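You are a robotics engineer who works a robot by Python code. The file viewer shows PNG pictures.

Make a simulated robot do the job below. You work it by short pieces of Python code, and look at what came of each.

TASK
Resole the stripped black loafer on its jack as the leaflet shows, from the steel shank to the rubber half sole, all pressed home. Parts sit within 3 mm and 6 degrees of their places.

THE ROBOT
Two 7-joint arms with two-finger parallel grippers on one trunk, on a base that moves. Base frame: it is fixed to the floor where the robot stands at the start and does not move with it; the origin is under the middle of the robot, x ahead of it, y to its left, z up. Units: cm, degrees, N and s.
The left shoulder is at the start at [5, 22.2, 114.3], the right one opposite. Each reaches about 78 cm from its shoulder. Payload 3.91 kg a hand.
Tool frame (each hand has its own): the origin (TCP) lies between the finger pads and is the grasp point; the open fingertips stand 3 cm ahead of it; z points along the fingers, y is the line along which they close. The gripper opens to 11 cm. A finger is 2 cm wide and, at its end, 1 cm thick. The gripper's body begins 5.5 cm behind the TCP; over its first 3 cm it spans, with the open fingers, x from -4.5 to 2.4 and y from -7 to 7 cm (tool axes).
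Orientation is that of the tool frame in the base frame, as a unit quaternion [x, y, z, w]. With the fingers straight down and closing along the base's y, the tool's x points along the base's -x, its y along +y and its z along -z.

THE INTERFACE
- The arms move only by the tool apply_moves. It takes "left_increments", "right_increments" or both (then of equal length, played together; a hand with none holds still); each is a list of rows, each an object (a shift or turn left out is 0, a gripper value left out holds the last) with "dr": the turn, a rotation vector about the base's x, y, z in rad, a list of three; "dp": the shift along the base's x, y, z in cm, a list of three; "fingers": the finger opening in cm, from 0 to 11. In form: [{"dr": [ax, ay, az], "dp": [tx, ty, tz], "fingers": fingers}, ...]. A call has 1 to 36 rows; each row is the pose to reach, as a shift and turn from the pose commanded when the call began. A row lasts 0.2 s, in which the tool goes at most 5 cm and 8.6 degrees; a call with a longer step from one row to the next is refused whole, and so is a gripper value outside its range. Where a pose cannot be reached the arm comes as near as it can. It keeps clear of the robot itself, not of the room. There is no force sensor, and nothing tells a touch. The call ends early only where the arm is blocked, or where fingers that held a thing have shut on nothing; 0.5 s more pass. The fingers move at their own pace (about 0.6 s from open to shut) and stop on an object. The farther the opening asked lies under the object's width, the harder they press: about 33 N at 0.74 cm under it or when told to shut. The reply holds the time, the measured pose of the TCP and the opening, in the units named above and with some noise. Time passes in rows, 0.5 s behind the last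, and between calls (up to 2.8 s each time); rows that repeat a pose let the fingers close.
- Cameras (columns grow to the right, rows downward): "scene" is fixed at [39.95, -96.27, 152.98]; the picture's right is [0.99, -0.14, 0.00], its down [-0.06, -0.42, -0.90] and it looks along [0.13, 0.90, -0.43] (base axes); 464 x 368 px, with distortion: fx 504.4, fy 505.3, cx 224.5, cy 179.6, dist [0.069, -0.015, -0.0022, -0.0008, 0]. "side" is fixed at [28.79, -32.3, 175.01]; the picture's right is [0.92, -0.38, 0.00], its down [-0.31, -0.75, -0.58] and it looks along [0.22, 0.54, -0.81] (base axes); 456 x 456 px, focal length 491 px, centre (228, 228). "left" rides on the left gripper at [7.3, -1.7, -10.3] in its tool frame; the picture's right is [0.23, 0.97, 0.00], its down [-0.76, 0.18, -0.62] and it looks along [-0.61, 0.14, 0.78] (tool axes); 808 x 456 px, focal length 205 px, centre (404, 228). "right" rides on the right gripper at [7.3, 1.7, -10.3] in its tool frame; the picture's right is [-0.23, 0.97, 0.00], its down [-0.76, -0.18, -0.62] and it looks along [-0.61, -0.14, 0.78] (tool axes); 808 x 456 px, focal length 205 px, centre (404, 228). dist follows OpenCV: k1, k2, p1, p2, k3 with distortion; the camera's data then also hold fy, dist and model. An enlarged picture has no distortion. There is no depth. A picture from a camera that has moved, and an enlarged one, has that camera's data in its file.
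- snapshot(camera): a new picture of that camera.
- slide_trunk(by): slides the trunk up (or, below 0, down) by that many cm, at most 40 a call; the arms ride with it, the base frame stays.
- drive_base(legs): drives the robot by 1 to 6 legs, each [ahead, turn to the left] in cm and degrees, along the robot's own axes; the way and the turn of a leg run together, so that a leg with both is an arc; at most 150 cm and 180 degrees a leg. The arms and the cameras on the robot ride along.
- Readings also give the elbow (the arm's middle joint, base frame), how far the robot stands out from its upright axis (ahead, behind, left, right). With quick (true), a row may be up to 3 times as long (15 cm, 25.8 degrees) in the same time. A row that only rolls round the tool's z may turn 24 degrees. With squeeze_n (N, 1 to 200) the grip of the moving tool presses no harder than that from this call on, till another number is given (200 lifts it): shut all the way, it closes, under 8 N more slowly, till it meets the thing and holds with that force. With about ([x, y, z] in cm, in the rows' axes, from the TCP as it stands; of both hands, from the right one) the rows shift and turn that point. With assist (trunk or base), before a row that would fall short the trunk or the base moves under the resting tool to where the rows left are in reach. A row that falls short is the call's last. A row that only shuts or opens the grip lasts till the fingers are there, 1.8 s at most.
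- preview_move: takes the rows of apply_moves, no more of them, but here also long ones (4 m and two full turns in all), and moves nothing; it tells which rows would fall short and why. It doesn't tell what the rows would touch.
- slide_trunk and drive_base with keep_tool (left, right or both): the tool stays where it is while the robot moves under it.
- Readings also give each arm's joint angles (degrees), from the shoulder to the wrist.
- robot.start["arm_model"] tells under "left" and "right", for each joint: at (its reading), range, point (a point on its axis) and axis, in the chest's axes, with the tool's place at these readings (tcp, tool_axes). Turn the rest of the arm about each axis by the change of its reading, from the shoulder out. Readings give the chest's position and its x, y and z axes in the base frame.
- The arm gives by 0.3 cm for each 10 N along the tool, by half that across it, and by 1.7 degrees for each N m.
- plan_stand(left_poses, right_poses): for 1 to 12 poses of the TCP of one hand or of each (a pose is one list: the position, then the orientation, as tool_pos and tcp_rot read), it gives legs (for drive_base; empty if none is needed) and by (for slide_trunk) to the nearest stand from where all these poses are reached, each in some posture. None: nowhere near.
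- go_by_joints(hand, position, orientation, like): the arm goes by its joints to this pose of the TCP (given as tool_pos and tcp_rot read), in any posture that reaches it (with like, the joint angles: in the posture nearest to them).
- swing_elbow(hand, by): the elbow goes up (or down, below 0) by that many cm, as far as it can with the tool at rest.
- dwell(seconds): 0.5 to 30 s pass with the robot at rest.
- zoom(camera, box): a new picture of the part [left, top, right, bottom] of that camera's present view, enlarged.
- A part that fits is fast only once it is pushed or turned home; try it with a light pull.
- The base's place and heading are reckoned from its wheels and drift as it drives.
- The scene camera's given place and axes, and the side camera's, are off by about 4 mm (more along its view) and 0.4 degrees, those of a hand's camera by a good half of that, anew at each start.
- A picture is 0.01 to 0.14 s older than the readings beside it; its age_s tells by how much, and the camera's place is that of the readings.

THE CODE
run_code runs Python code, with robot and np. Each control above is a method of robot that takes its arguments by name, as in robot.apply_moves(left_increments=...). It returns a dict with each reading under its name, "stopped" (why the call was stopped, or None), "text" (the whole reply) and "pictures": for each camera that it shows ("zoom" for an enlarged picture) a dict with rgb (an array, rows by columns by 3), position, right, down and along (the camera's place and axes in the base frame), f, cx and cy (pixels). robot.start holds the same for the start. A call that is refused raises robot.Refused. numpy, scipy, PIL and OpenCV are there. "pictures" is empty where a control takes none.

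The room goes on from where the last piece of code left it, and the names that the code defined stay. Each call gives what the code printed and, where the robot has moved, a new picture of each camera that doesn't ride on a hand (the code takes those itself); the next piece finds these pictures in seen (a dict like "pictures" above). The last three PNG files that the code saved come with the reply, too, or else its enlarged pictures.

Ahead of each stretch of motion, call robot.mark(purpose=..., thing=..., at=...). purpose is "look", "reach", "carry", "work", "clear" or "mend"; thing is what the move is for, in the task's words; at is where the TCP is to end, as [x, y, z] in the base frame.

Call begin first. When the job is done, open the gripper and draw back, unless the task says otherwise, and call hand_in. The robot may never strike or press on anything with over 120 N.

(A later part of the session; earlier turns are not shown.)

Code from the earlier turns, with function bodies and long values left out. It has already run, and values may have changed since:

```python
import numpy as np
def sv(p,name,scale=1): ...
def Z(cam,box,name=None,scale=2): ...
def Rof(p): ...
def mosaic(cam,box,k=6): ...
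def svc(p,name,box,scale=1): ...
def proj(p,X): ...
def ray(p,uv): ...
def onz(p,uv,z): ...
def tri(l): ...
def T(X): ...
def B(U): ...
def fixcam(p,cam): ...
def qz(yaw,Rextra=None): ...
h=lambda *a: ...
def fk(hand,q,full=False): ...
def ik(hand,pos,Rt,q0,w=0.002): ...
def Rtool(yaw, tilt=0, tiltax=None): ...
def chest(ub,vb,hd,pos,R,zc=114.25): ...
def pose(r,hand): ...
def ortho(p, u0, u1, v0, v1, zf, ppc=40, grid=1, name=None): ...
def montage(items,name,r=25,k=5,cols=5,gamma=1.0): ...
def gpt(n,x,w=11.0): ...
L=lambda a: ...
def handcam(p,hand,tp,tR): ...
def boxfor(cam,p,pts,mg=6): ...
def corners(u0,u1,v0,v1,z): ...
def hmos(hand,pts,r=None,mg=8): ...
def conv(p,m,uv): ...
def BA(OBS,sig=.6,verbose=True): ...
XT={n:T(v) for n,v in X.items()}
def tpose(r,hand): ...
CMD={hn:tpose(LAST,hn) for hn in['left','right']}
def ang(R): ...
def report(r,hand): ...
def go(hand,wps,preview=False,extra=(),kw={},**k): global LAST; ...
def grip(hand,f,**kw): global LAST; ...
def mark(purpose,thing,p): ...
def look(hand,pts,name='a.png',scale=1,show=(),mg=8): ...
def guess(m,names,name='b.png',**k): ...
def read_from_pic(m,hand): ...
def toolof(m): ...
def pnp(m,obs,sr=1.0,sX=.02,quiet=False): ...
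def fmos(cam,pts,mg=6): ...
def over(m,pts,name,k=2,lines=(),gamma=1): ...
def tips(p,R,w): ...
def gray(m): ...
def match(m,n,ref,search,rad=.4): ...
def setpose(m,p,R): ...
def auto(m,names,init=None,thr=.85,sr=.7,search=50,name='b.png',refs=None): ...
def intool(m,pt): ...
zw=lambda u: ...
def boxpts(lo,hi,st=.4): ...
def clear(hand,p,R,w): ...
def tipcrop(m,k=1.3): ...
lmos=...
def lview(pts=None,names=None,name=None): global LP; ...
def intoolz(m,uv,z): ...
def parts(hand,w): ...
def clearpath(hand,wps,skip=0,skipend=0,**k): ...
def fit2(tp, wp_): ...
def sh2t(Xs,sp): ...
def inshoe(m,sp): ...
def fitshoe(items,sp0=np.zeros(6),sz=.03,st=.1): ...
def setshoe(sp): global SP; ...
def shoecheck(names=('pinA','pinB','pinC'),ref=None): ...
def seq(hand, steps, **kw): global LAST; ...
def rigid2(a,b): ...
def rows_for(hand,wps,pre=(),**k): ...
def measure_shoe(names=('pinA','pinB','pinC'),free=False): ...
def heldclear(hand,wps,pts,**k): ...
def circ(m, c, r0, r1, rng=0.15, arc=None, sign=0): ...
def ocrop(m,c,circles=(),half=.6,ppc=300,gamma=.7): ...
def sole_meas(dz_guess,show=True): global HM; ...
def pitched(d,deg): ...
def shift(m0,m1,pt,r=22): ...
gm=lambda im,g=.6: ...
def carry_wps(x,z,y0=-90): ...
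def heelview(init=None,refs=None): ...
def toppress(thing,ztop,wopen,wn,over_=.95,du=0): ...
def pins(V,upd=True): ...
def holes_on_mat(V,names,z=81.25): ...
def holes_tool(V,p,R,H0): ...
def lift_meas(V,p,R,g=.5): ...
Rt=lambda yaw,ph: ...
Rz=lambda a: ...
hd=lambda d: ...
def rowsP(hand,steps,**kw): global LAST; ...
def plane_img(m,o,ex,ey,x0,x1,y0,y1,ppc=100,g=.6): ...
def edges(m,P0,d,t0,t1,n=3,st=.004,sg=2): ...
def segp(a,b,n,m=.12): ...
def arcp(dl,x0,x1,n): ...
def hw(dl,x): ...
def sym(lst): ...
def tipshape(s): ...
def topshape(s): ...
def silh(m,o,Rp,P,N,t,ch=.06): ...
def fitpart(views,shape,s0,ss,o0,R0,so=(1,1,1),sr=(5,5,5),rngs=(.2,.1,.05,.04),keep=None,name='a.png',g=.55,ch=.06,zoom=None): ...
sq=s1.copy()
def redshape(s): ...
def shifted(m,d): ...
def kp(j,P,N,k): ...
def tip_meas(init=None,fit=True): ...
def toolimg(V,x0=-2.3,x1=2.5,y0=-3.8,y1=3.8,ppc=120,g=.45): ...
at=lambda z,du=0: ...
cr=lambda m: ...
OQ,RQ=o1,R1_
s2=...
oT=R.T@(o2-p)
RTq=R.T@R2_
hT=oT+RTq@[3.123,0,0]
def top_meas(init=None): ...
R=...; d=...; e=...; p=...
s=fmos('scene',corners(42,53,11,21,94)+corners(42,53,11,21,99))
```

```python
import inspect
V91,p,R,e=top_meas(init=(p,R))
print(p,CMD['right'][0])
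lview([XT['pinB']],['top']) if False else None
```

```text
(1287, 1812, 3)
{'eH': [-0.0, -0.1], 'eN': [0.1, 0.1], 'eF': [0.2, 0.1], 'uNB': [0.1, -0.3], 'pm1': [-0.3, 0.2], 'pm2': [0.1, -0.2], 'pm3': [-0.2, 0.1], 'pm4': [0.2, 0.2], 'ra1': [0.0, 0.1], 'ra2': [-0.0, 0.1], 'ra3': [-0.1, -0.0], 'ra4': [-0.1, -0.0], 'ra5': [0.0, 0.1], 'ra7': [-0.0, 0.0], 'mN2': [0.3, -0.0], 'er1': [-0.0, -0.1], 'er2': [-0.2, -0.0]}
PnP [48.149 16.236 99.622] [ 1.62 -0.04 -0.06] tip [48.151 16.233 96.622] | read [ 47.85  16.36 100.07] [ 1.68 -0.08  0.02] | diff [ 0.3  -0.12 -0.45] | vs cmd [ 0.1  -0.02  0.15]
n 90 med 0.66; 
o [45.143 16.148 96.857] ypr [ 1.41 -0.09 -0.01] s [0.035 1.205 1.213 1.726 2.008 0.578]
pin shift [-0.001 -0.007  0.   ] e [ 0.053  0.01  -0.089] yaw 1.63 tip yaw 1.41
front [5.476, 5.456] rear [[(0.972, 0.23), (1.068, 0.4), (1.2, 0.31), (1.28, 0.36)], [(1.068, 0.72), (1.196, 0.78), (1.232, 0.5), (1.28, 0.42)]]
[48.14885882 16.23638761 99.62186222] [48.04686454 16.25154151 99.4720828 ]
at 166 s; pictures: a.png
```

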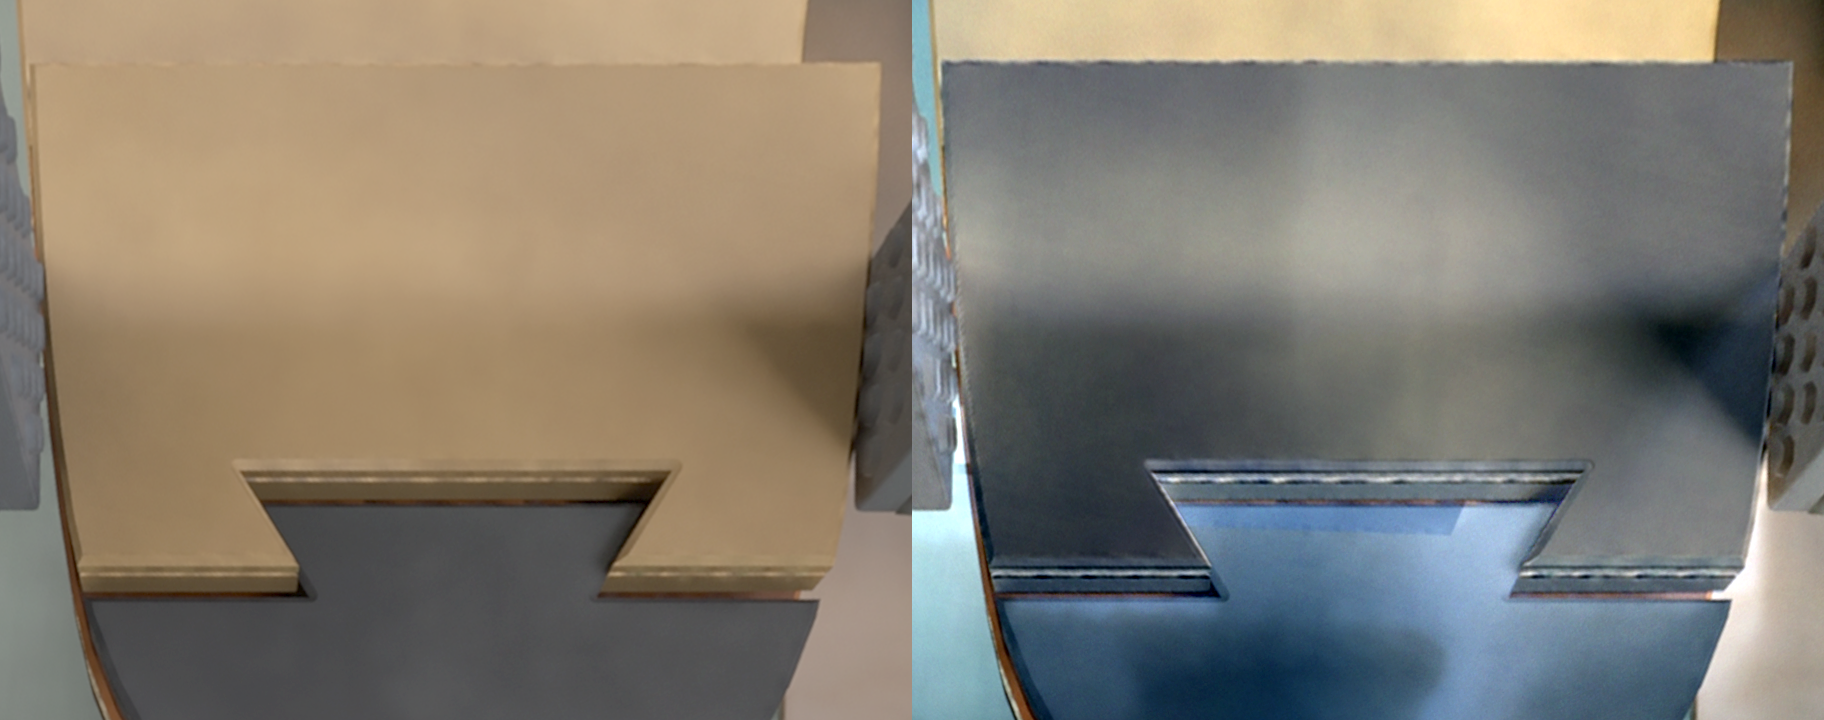

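```python
c=CMD['right'][0].copy()
mark('carry','tan top piece',np.array([48.10,16.23,99.36]))
seq('right',[(c+[-.025,0,0.01],None),(c+[-.05,0,0.01],None),(c+[-.075,0,0],None)])
V92,p,R,e=top_meas(init=(p,R))
```

```text
t 166.7 read [47.92 16.34 99.77] [ 1.58 -0.1  -0.13] cmd [47.97 16.25 99.47] [ 1.6  -0.11 -0.07] w 6.84 q [101.   6. -93.  98. -79.  87. -89.] elbow [ 47. -13. 120.] chest 114.36  
(1291, 1819, 3)
{'eH': [-0.0, -0.1], 'eN': [0.0, 0.0], 'eF': [0.0, 0.1], 'uNB': [0.1, 0.0], 'pm1': [0.1, -0.0], 'pm2': [0.1, 0.1], 'pm3': [-0.4, -0.0], 'pm4': [0.1, 0.2], 'ra1': [0.0, 0.1], 'ra2': [0.0, 0.0], 'ra3': [-0.1, 0.0], 'ra4': [-0.1, -0.0], 'ra5': [0.1, -0.0], 'ra7': [-0.1, -0.1], 'mN2': [0.2, 0.0], 'er1': [-0.1, -0.4], 'er2': [-0.1, -0.1]}
PnP [48.113 16.257 99.524] [ 1.59 -0.05 -0.1 ] tip [48.116 16.251 96.524] | read [47.89 16.38 99.98] [ 1.77 -0.15 -0.07] | diff [ 0.22 -0.13 -0.46] | vs cmd [0.14 0.   0.05]
n 98 med 0.36; 
o [45.112 16.169 96.857] ypr [ 1.6  -0.09 -0.01] s [0.035 1.205 1.213 1.726 2.008 0.578]
pin shift [-0.032  0.025  0.   ] e [ 0.049 -0.005 -0.187] yaw 1.6 tip yaw 1.6
front [5.452, 5.444] rear [[(1.052, 0.25), (1.096, 0.27), (1.228, 0.6), (1.32, 0.35)], [(1.056, 0.34), (1.228, 0.76), (1.264, 0.36), (1.316, 0.5)]]
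at 167 s; pictures: scene, side, a.png
```

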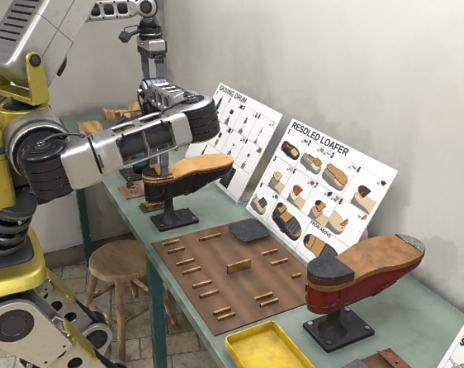

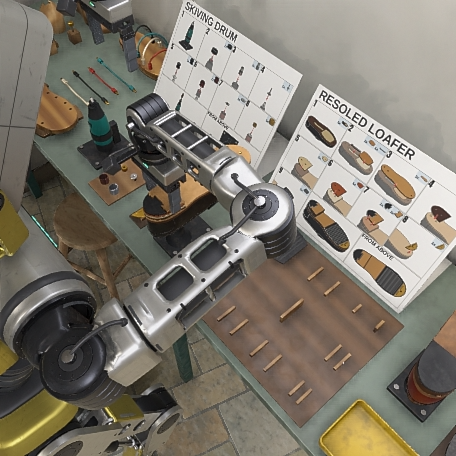

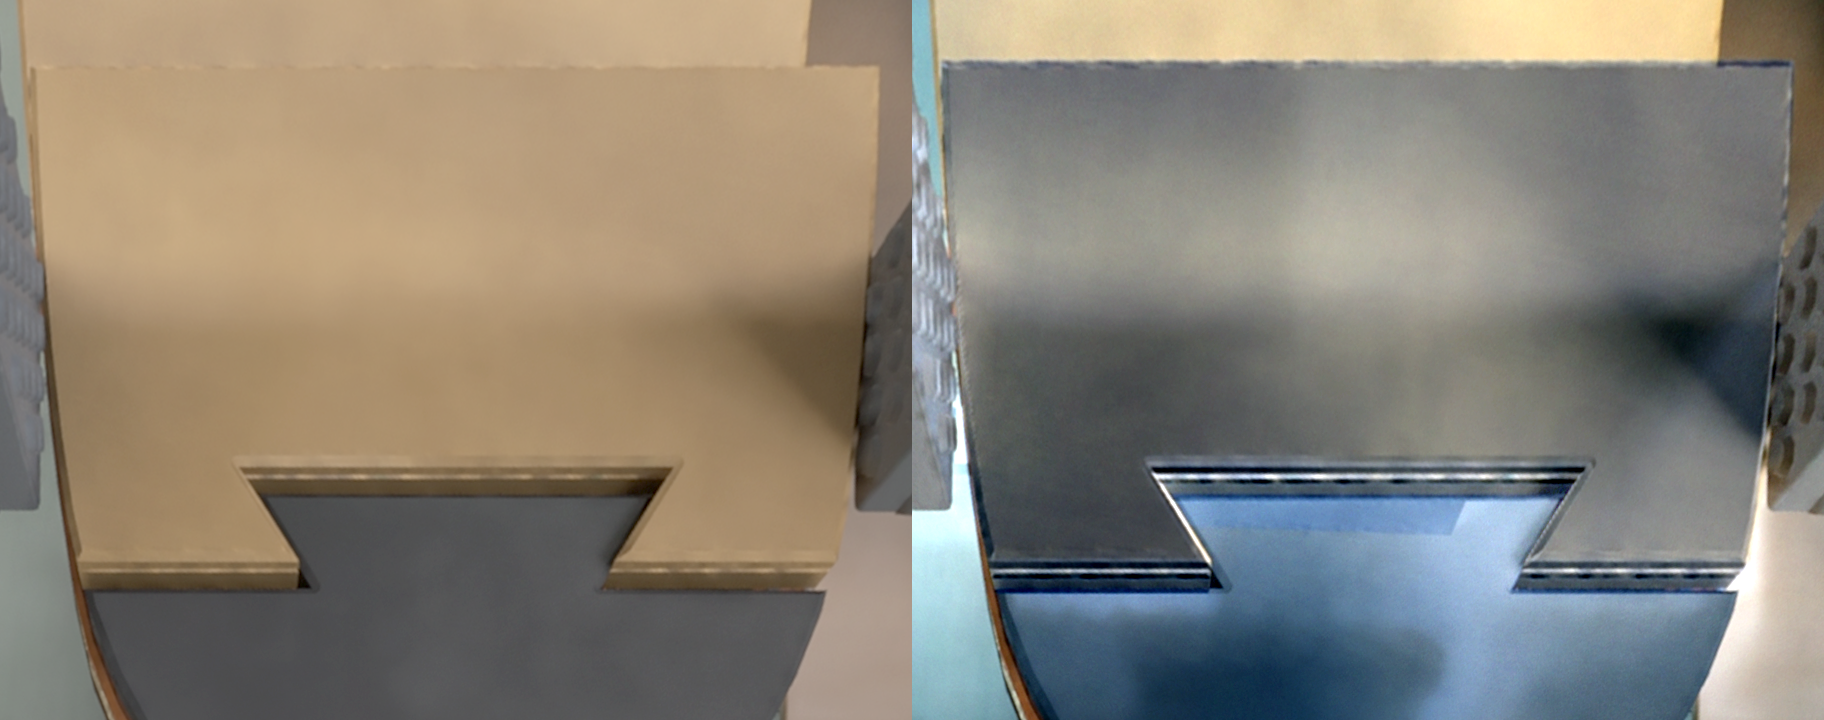

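```python
ml=lmos(corners(43,54,12,21,95)+corners(43,54,12,21,98))
print(ml['rgb'].shape)
sv(dict(rgb=gm(ml['rgb'],.7) if 'gm' in globals() else ml['rgb']),'a.png',4)
ms=fmos('scene',corners(42,53,12,20,94)+corners(42,53,12,20,99));print(ms['rgb'].shape)
sv(dict(rgb=gm(ms['rgb'],.7)),'b.png',4)
sv(dict(rgb=gm(V92['rgb'],.6)),'c.png',1)
```

```text
(517, 1091, 3)
(373, 462, 3)
at 167 s; pictures: b.png, c.png
```

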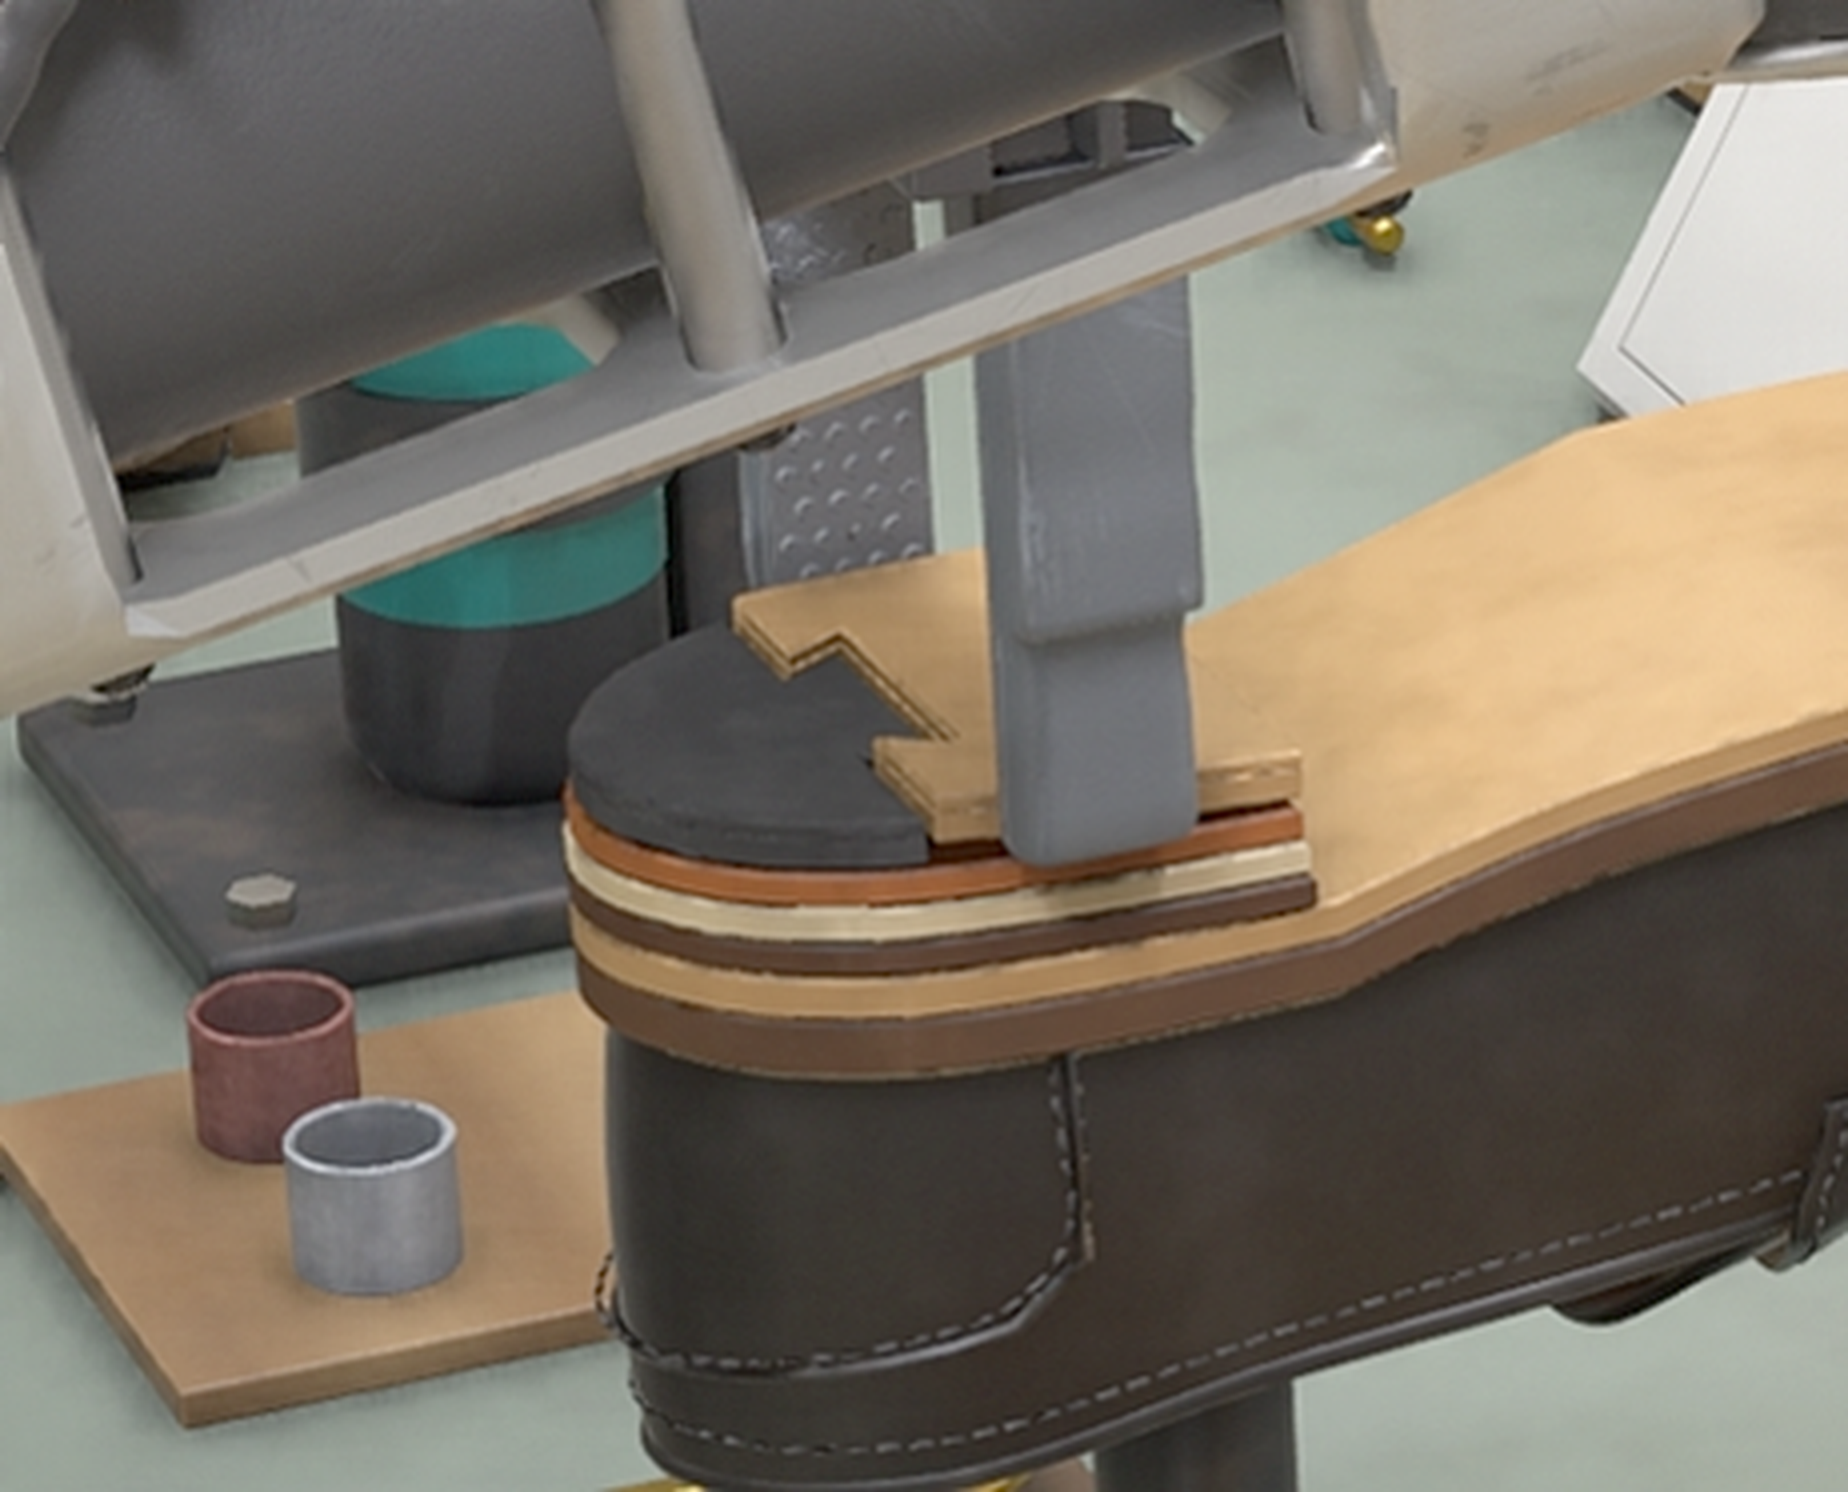

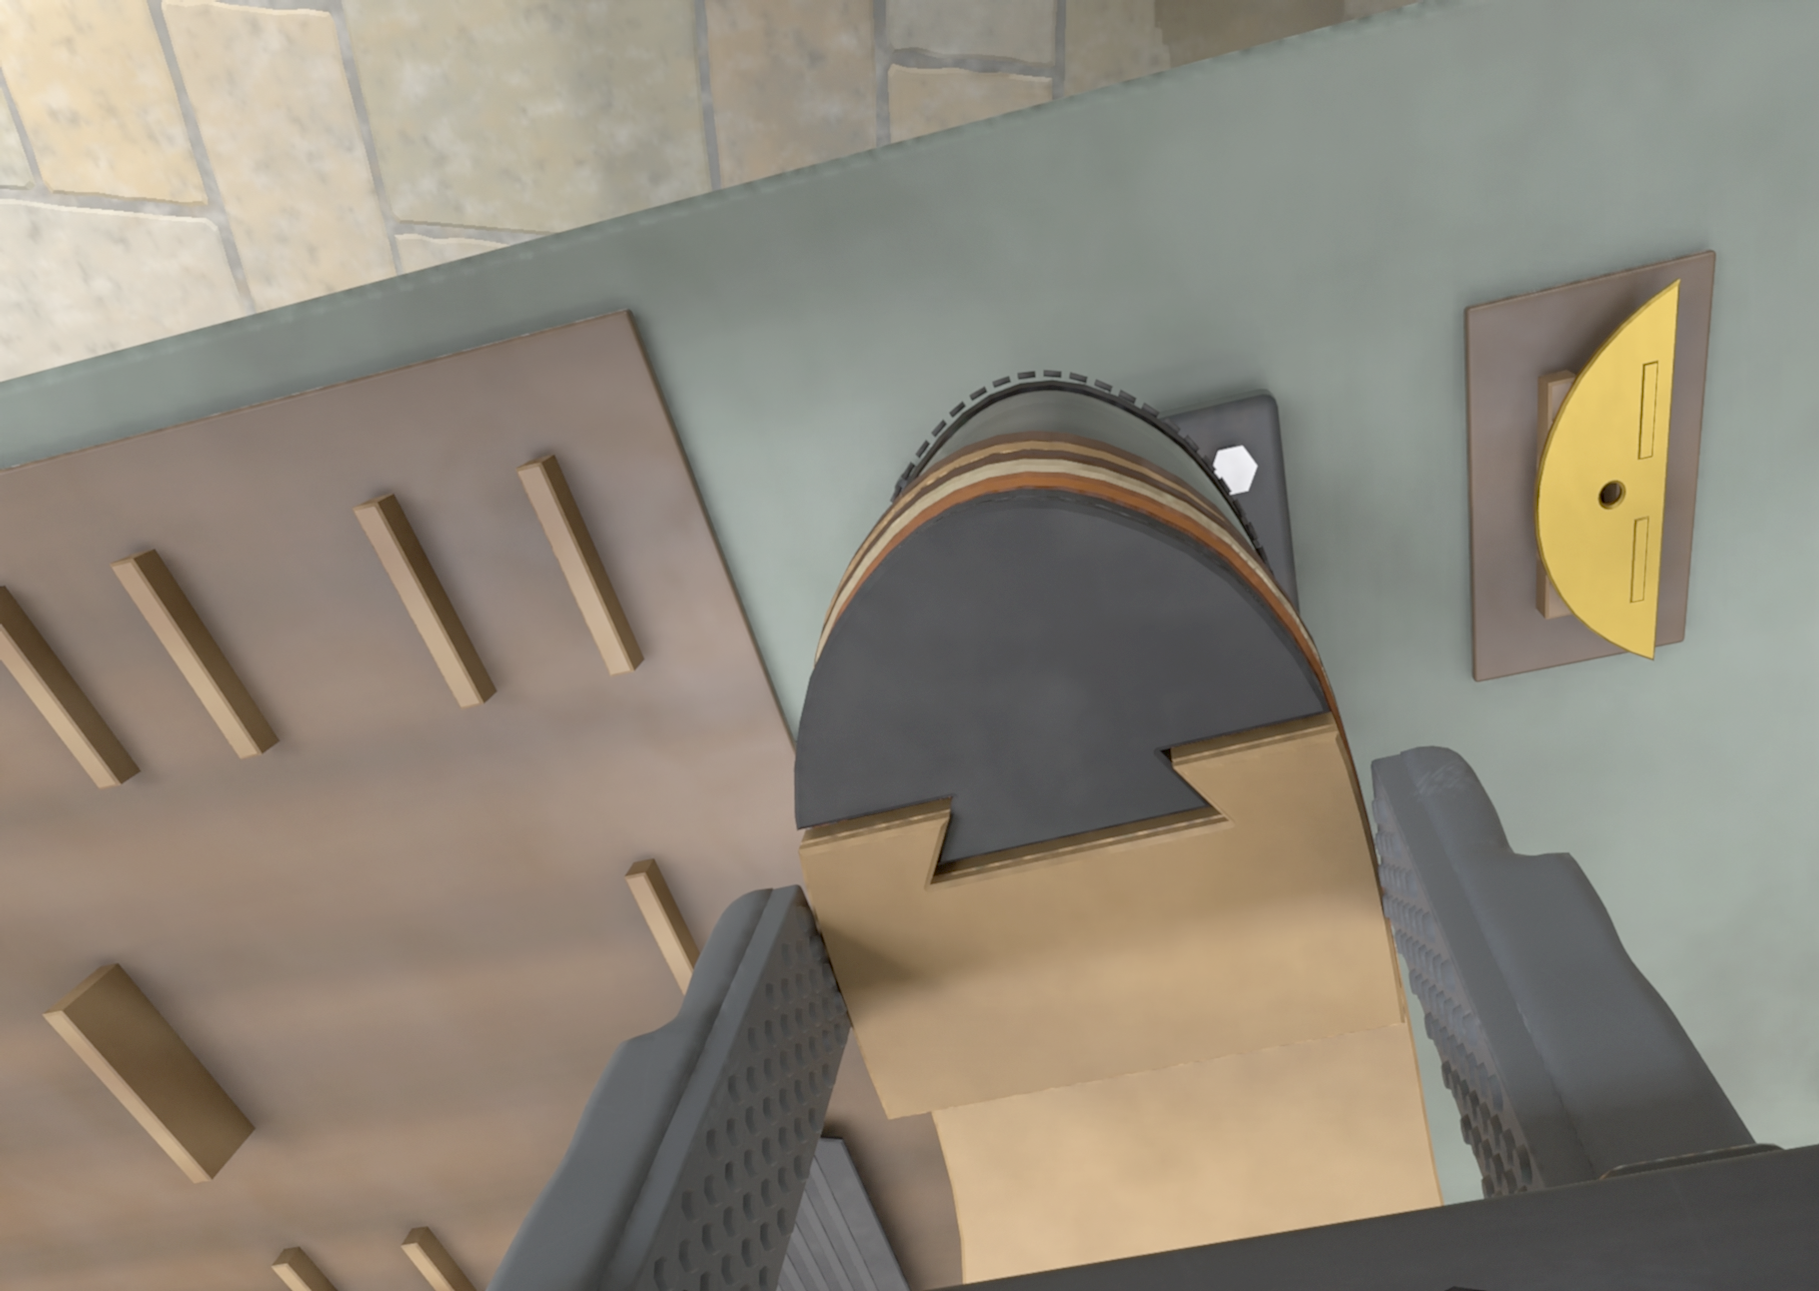

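```python
sv(dict(rgb=gm(ml['rgb'],.7)),'a.png',1.8)
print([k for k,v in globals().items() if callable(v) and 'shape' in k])
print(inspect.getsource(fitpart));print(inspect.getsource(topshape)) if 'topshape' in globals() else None
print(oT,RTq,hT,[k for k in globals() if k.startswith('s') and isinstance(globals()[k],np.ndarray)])
```

```text
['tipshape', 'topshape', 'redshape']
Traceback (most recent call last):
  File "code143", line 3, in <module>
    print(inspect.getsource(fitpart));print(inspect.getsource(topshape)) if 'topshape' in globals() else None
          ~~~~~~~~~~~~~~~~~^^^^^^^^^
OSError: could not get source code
at 167 s; pictures: a.png
```

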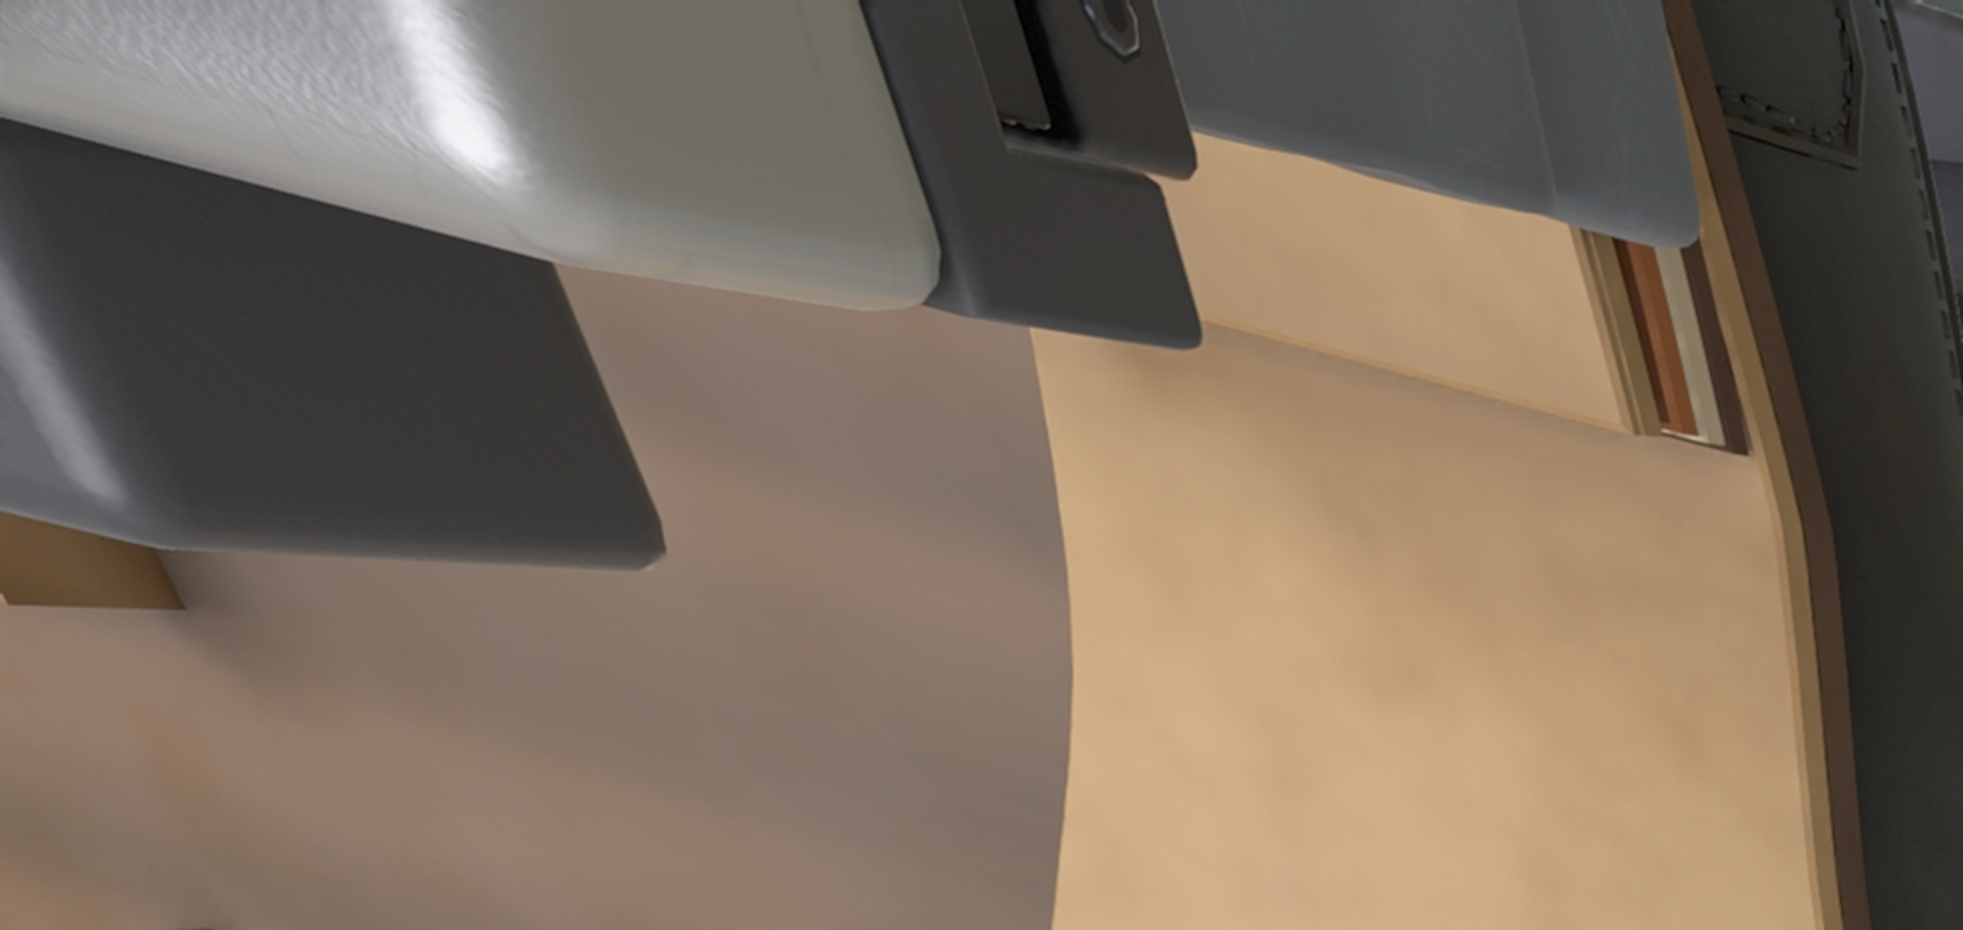

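```python
o0=p+R@oT;R0=R@RTq
ot,Rt_,st=fitpart([V92],topshape,s2,[.001]*7,o0,R0,so=(1,1,1),sr=(5,5,5),rngs=(.12,.08,.05,.04),name='a.png',outer=.4)
oq,Rq,_=fitpart([V92],tipshape,sq,[.001]*6,OQ,RQ,so=(1,1,.003),sr=(.05,.05,2),rngs=(.1,.06,.04),name=None,keep=lambda j,P,N,k:(P[:,0]<9))
for x in (1.3,2.1,3.12,5.5):
    for y in (-3,0,3):
        print(x,y,(Rq.T@(ot+Rt_@[x,y,-.65]-oq)-[x,y,-.65]).round(3))
```

```text
n 125 med 0.53; 
o [45.128 16.198 97.208] ypr [ 1.53  1.95 -0.21] s [0.037 1.302 1.312 1.812 2.11  5.535 0.65 ]
n 98 med 0.36; 
o [45.112 16.169 96.857] ypr [ 1.6  -0.09 -0.01] s [0.035 1.205 1.213 1.726 2.008 0.578]
1.3 -3 [-0.01   0.024  0.315]
1.3 0 [-0.006  0.024  0.305]
1.3 3 [-0.003  0.024  0.294]
2.1 -3 [-0.01   0.023  0.287]
2.1 0 [-0.007  0.023  0.276]
2.1 3 [-0.004  0.023  0.266]
3.12 -3 [-0.011  0.022  0.251]
3.12 0 [-0.008  0.022  0.24 ]
3.12 3 [-0.004  0.022  0.229]
5.5 -3 [-0.012  0.019  0.166]
5.5 0 [-0.009  0.019  0.155]
5.5 3 [-0.006  0.019  0.145]
at 167 s; pictures: a.png
```

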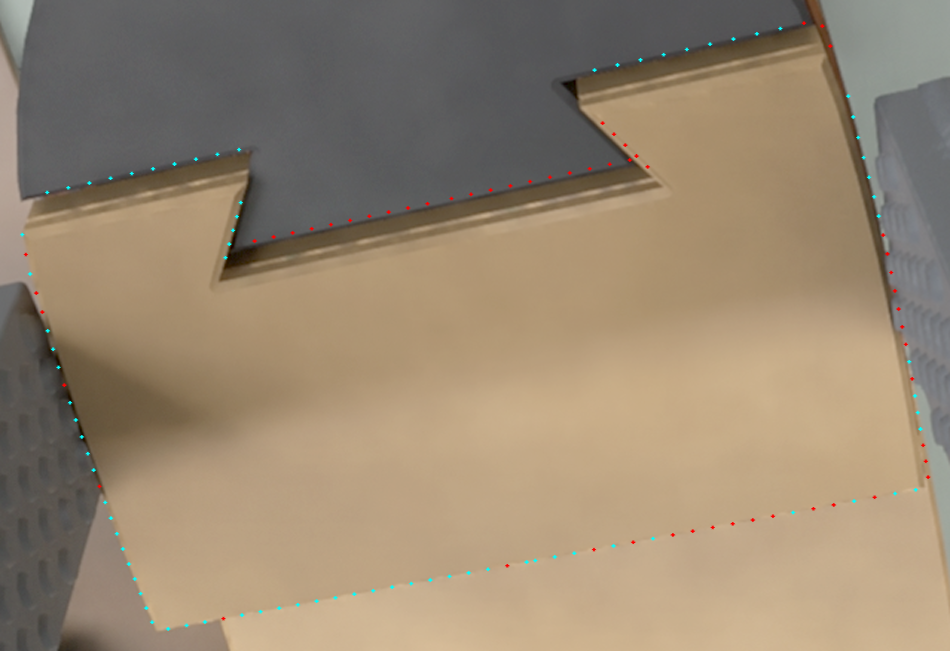

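```python
c=CMD['right'][0].copy()
q=np.array([c[0]+.1,c[1],0.])
def at(z,du=0): return np.array([q[0]+du,q[1]+du*np.tan(np.radians(1.6)),z])
zc=99.86
mark('work','tan top piece',np.array([48.3,16.25,zc]))
z0=c[2]
seq('right',[(c,7.7),(at(zc+.2,0),None),(at(zc+.7,.05),None),(at(zc+.85,.1),3.6),(at(zc+.8,.1),None)],squeeze_n=200)
V93,p,R=heelview()
oq,Rq,_=fitpart([V93],tipshape,sq,[.001]*6,OQ,RQ,so=(1,1,.003),sr=(.05,.05,2),rngs=(.1,.06,.04),name=None,keep=lambda j,P,N,k:(P[:,0]<9))
sv(dict(rgb=gm(V93['rgb'],.6)),'a.png',1)
ms=fmos('scene',corners(42,53,12,20,94)+corners(42,53,12,20,99))
sv(dict(rgb=gm(ms['rgb'],.7)),'b.png',3)
```

```text
t 168.3 read [ 48.09  16.36 101.05] [ 1.58  0.   -0.  ] cmd [ 48.17  16.25 100.66] [ 1.6  -0.11 -0.07] w 3.59 q [102.   6. -92.  97. -78.  88. -90.] elbow [ 47. -13. 121.] chest 114.36  
(1268, 1757, 3)
{'eH': [0.0, -0.1], 'eN': [-0.2, -0.3], 'eF': [0.3, 0.5], 'pm1': [-0.2, 0.1], 'pm2': [0.1, 0.0], 'pm3': [-0.2, 0.0], 'pm4': [-0.0, -0.1], 'ra1': [-0.0, -0.0], 'ra2': [0.0, -0.0], 'ra3': [-0.2, 0.0], 'ra4': [0.1, 0.2], 'ra5': [0.1, 0.0], 'ra7': [0.0, -0.0], 'mN2': [0.3, -0.3], 'er1': [-0.1, -0.0], 'er2': [-0.1, 0.0]}
PnP [ 48.405  16.311 100.719] [ 1.61 -0.   -0.04] tip [48.405 16.309 97.719] | read [ 48.14  16.28 101.16] [ 1.74 -0.07 -0.02] | diff [ 0.27  0.03 -0.44] | vs cmd [0.23 0.06 0.06]
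n 91 med 0.49; 
o [45.147 16.174 96.857] ypr [ 0.74 -0.09 -0.01] s [0.035 1.205 1.213 1.726 2.008 0.578]
at 168 s; pictures: scene, side, a.png, b.png
```

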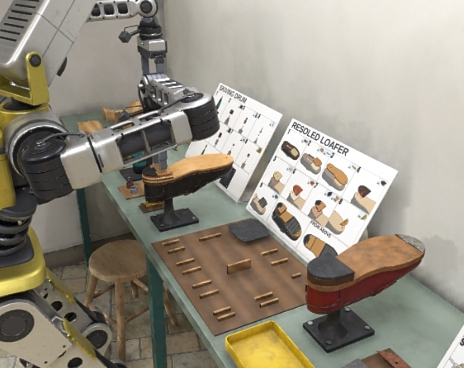

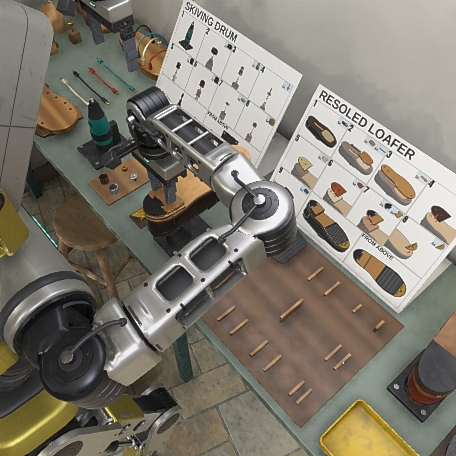

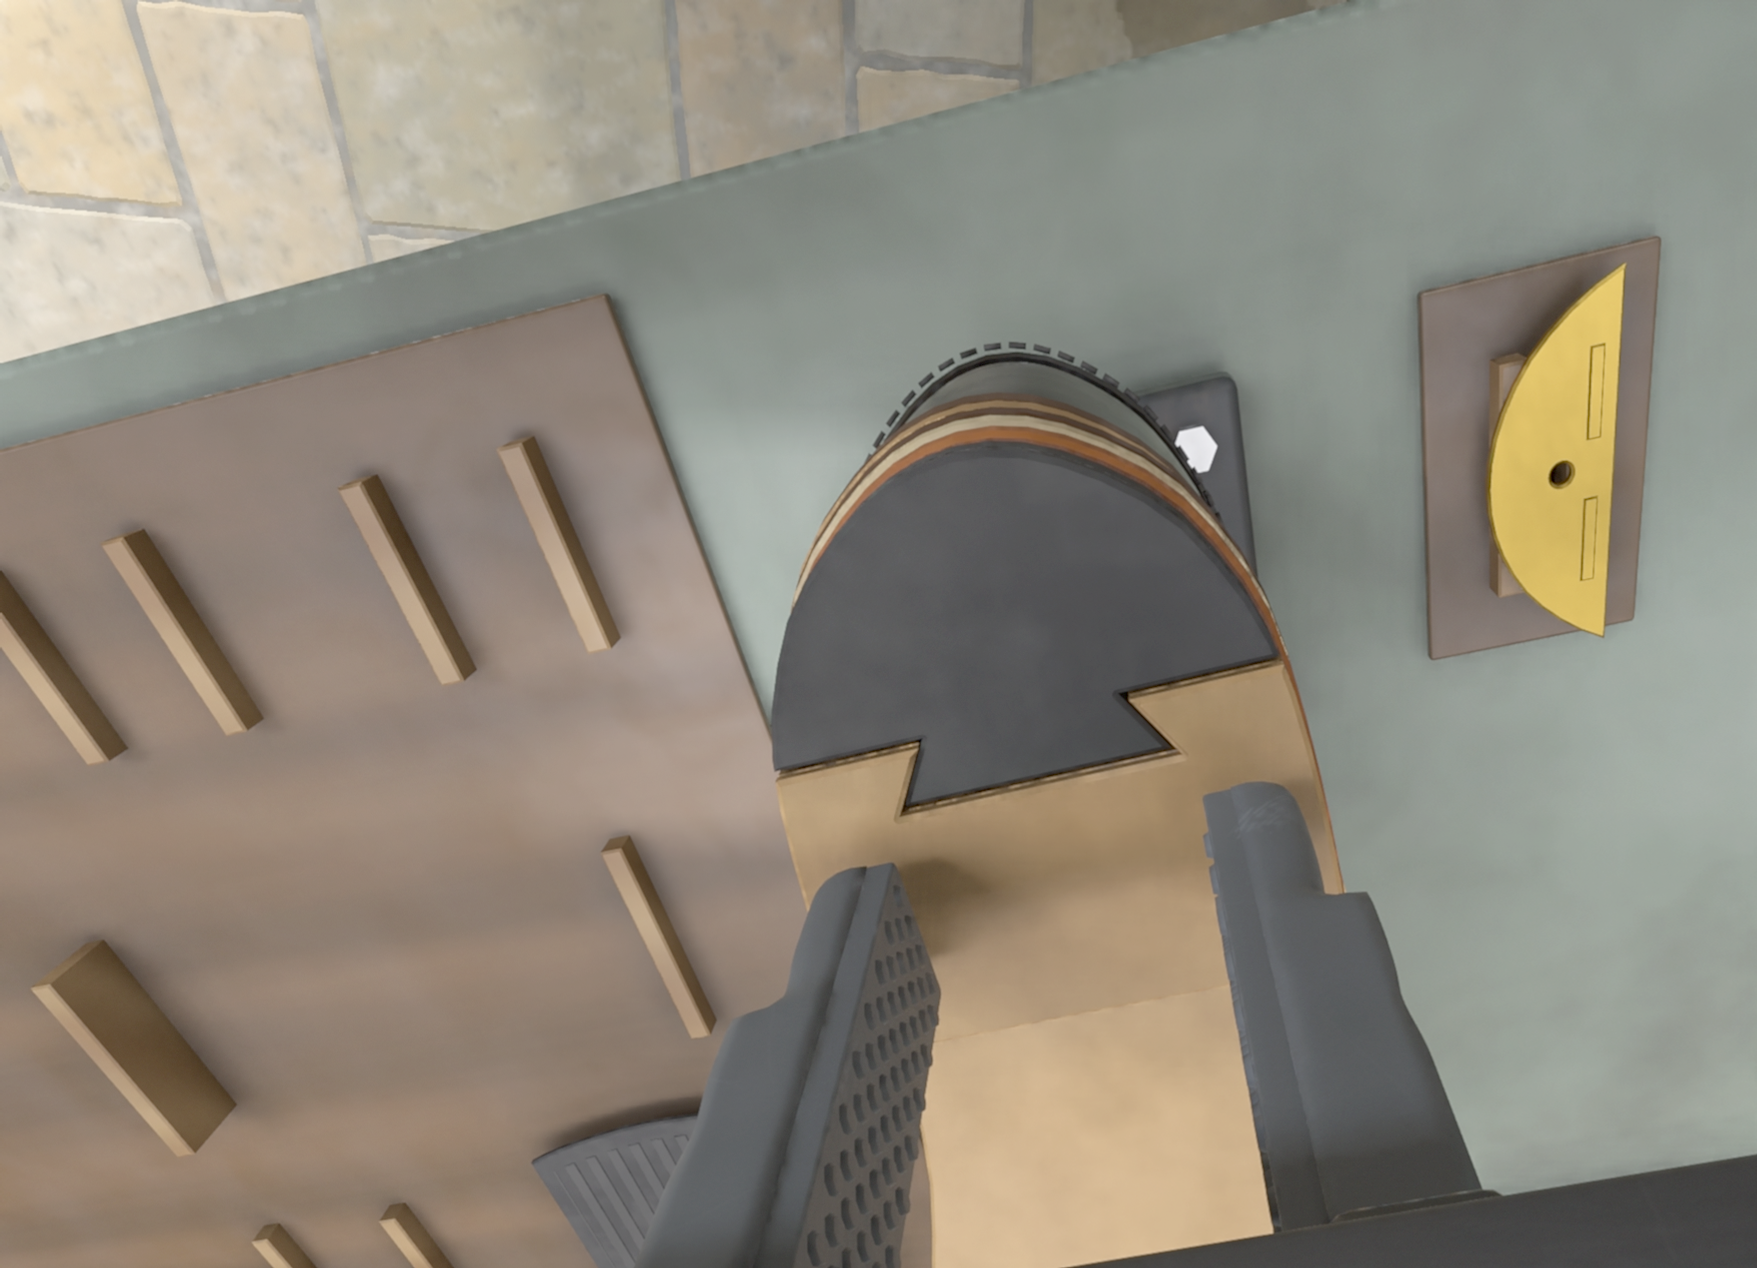

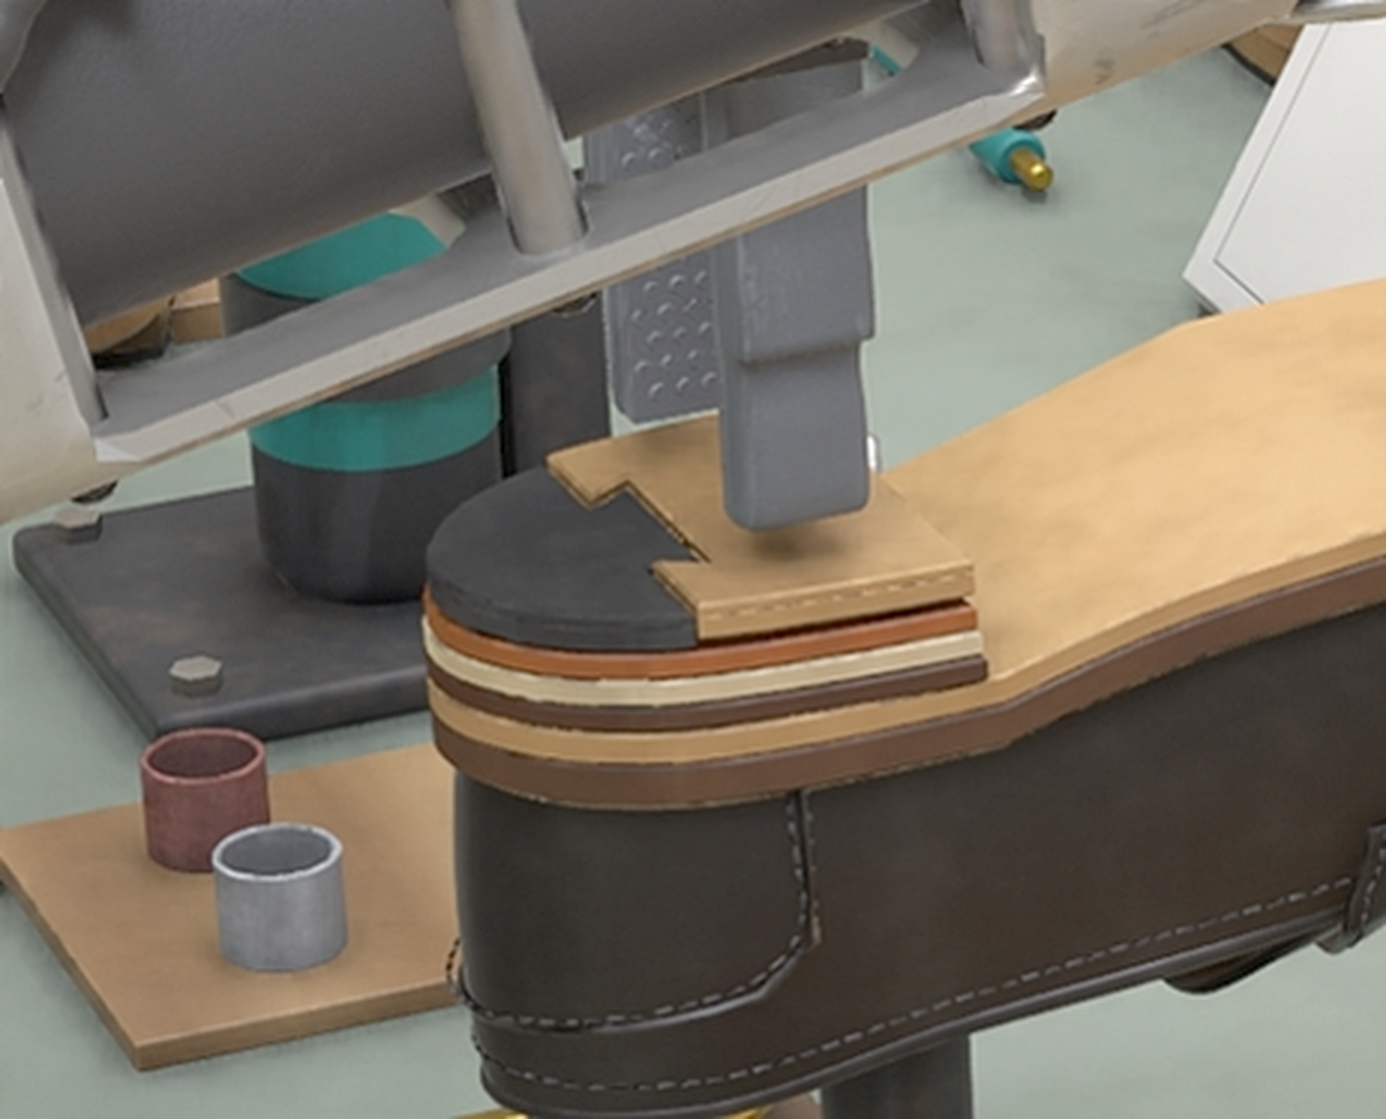

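```python
CMD['right']=(p,R)
s2t=s2.copy();s2t[-1]=.001
ot,Rt_,st=fitpart([V93],topshape,s2,[.001]*7,oq+[0,0,.17],Rq,so=(1,1,1),sr=(5,5,5),rngs=(.12,.08,.05,.04),name='a.png',keep=lambda j,P,N,k:(P[:,0]>2.3)|(abs(P[:,1])>3.25))
print(Rq.T@(ot-oq))
ml=lmos(corners(47,72,10,22,95)+corners(47,72,10,22,98))
over(ml,[XT['pinC']],'b.png',1.3,gamma=.7)
mside=fmos('side',corners(42,72,10,22,94)+corners(42,72,10,22,98));sv(dict(rgb=gm(mside['rgb'],.7)),'c.png',2)
```

```text
n 57 med 0.21; 
o [45.083 16.216 97.039] ypr [ 1.34 -0.3  -0.84] s [0.037 1.302 1.312 1.812 2.11  5.535 0.65 ]
[-0.06395313  0.04289974  0.1825977 ]
at 168 s; pictures: a.png, b.png, c.png
```

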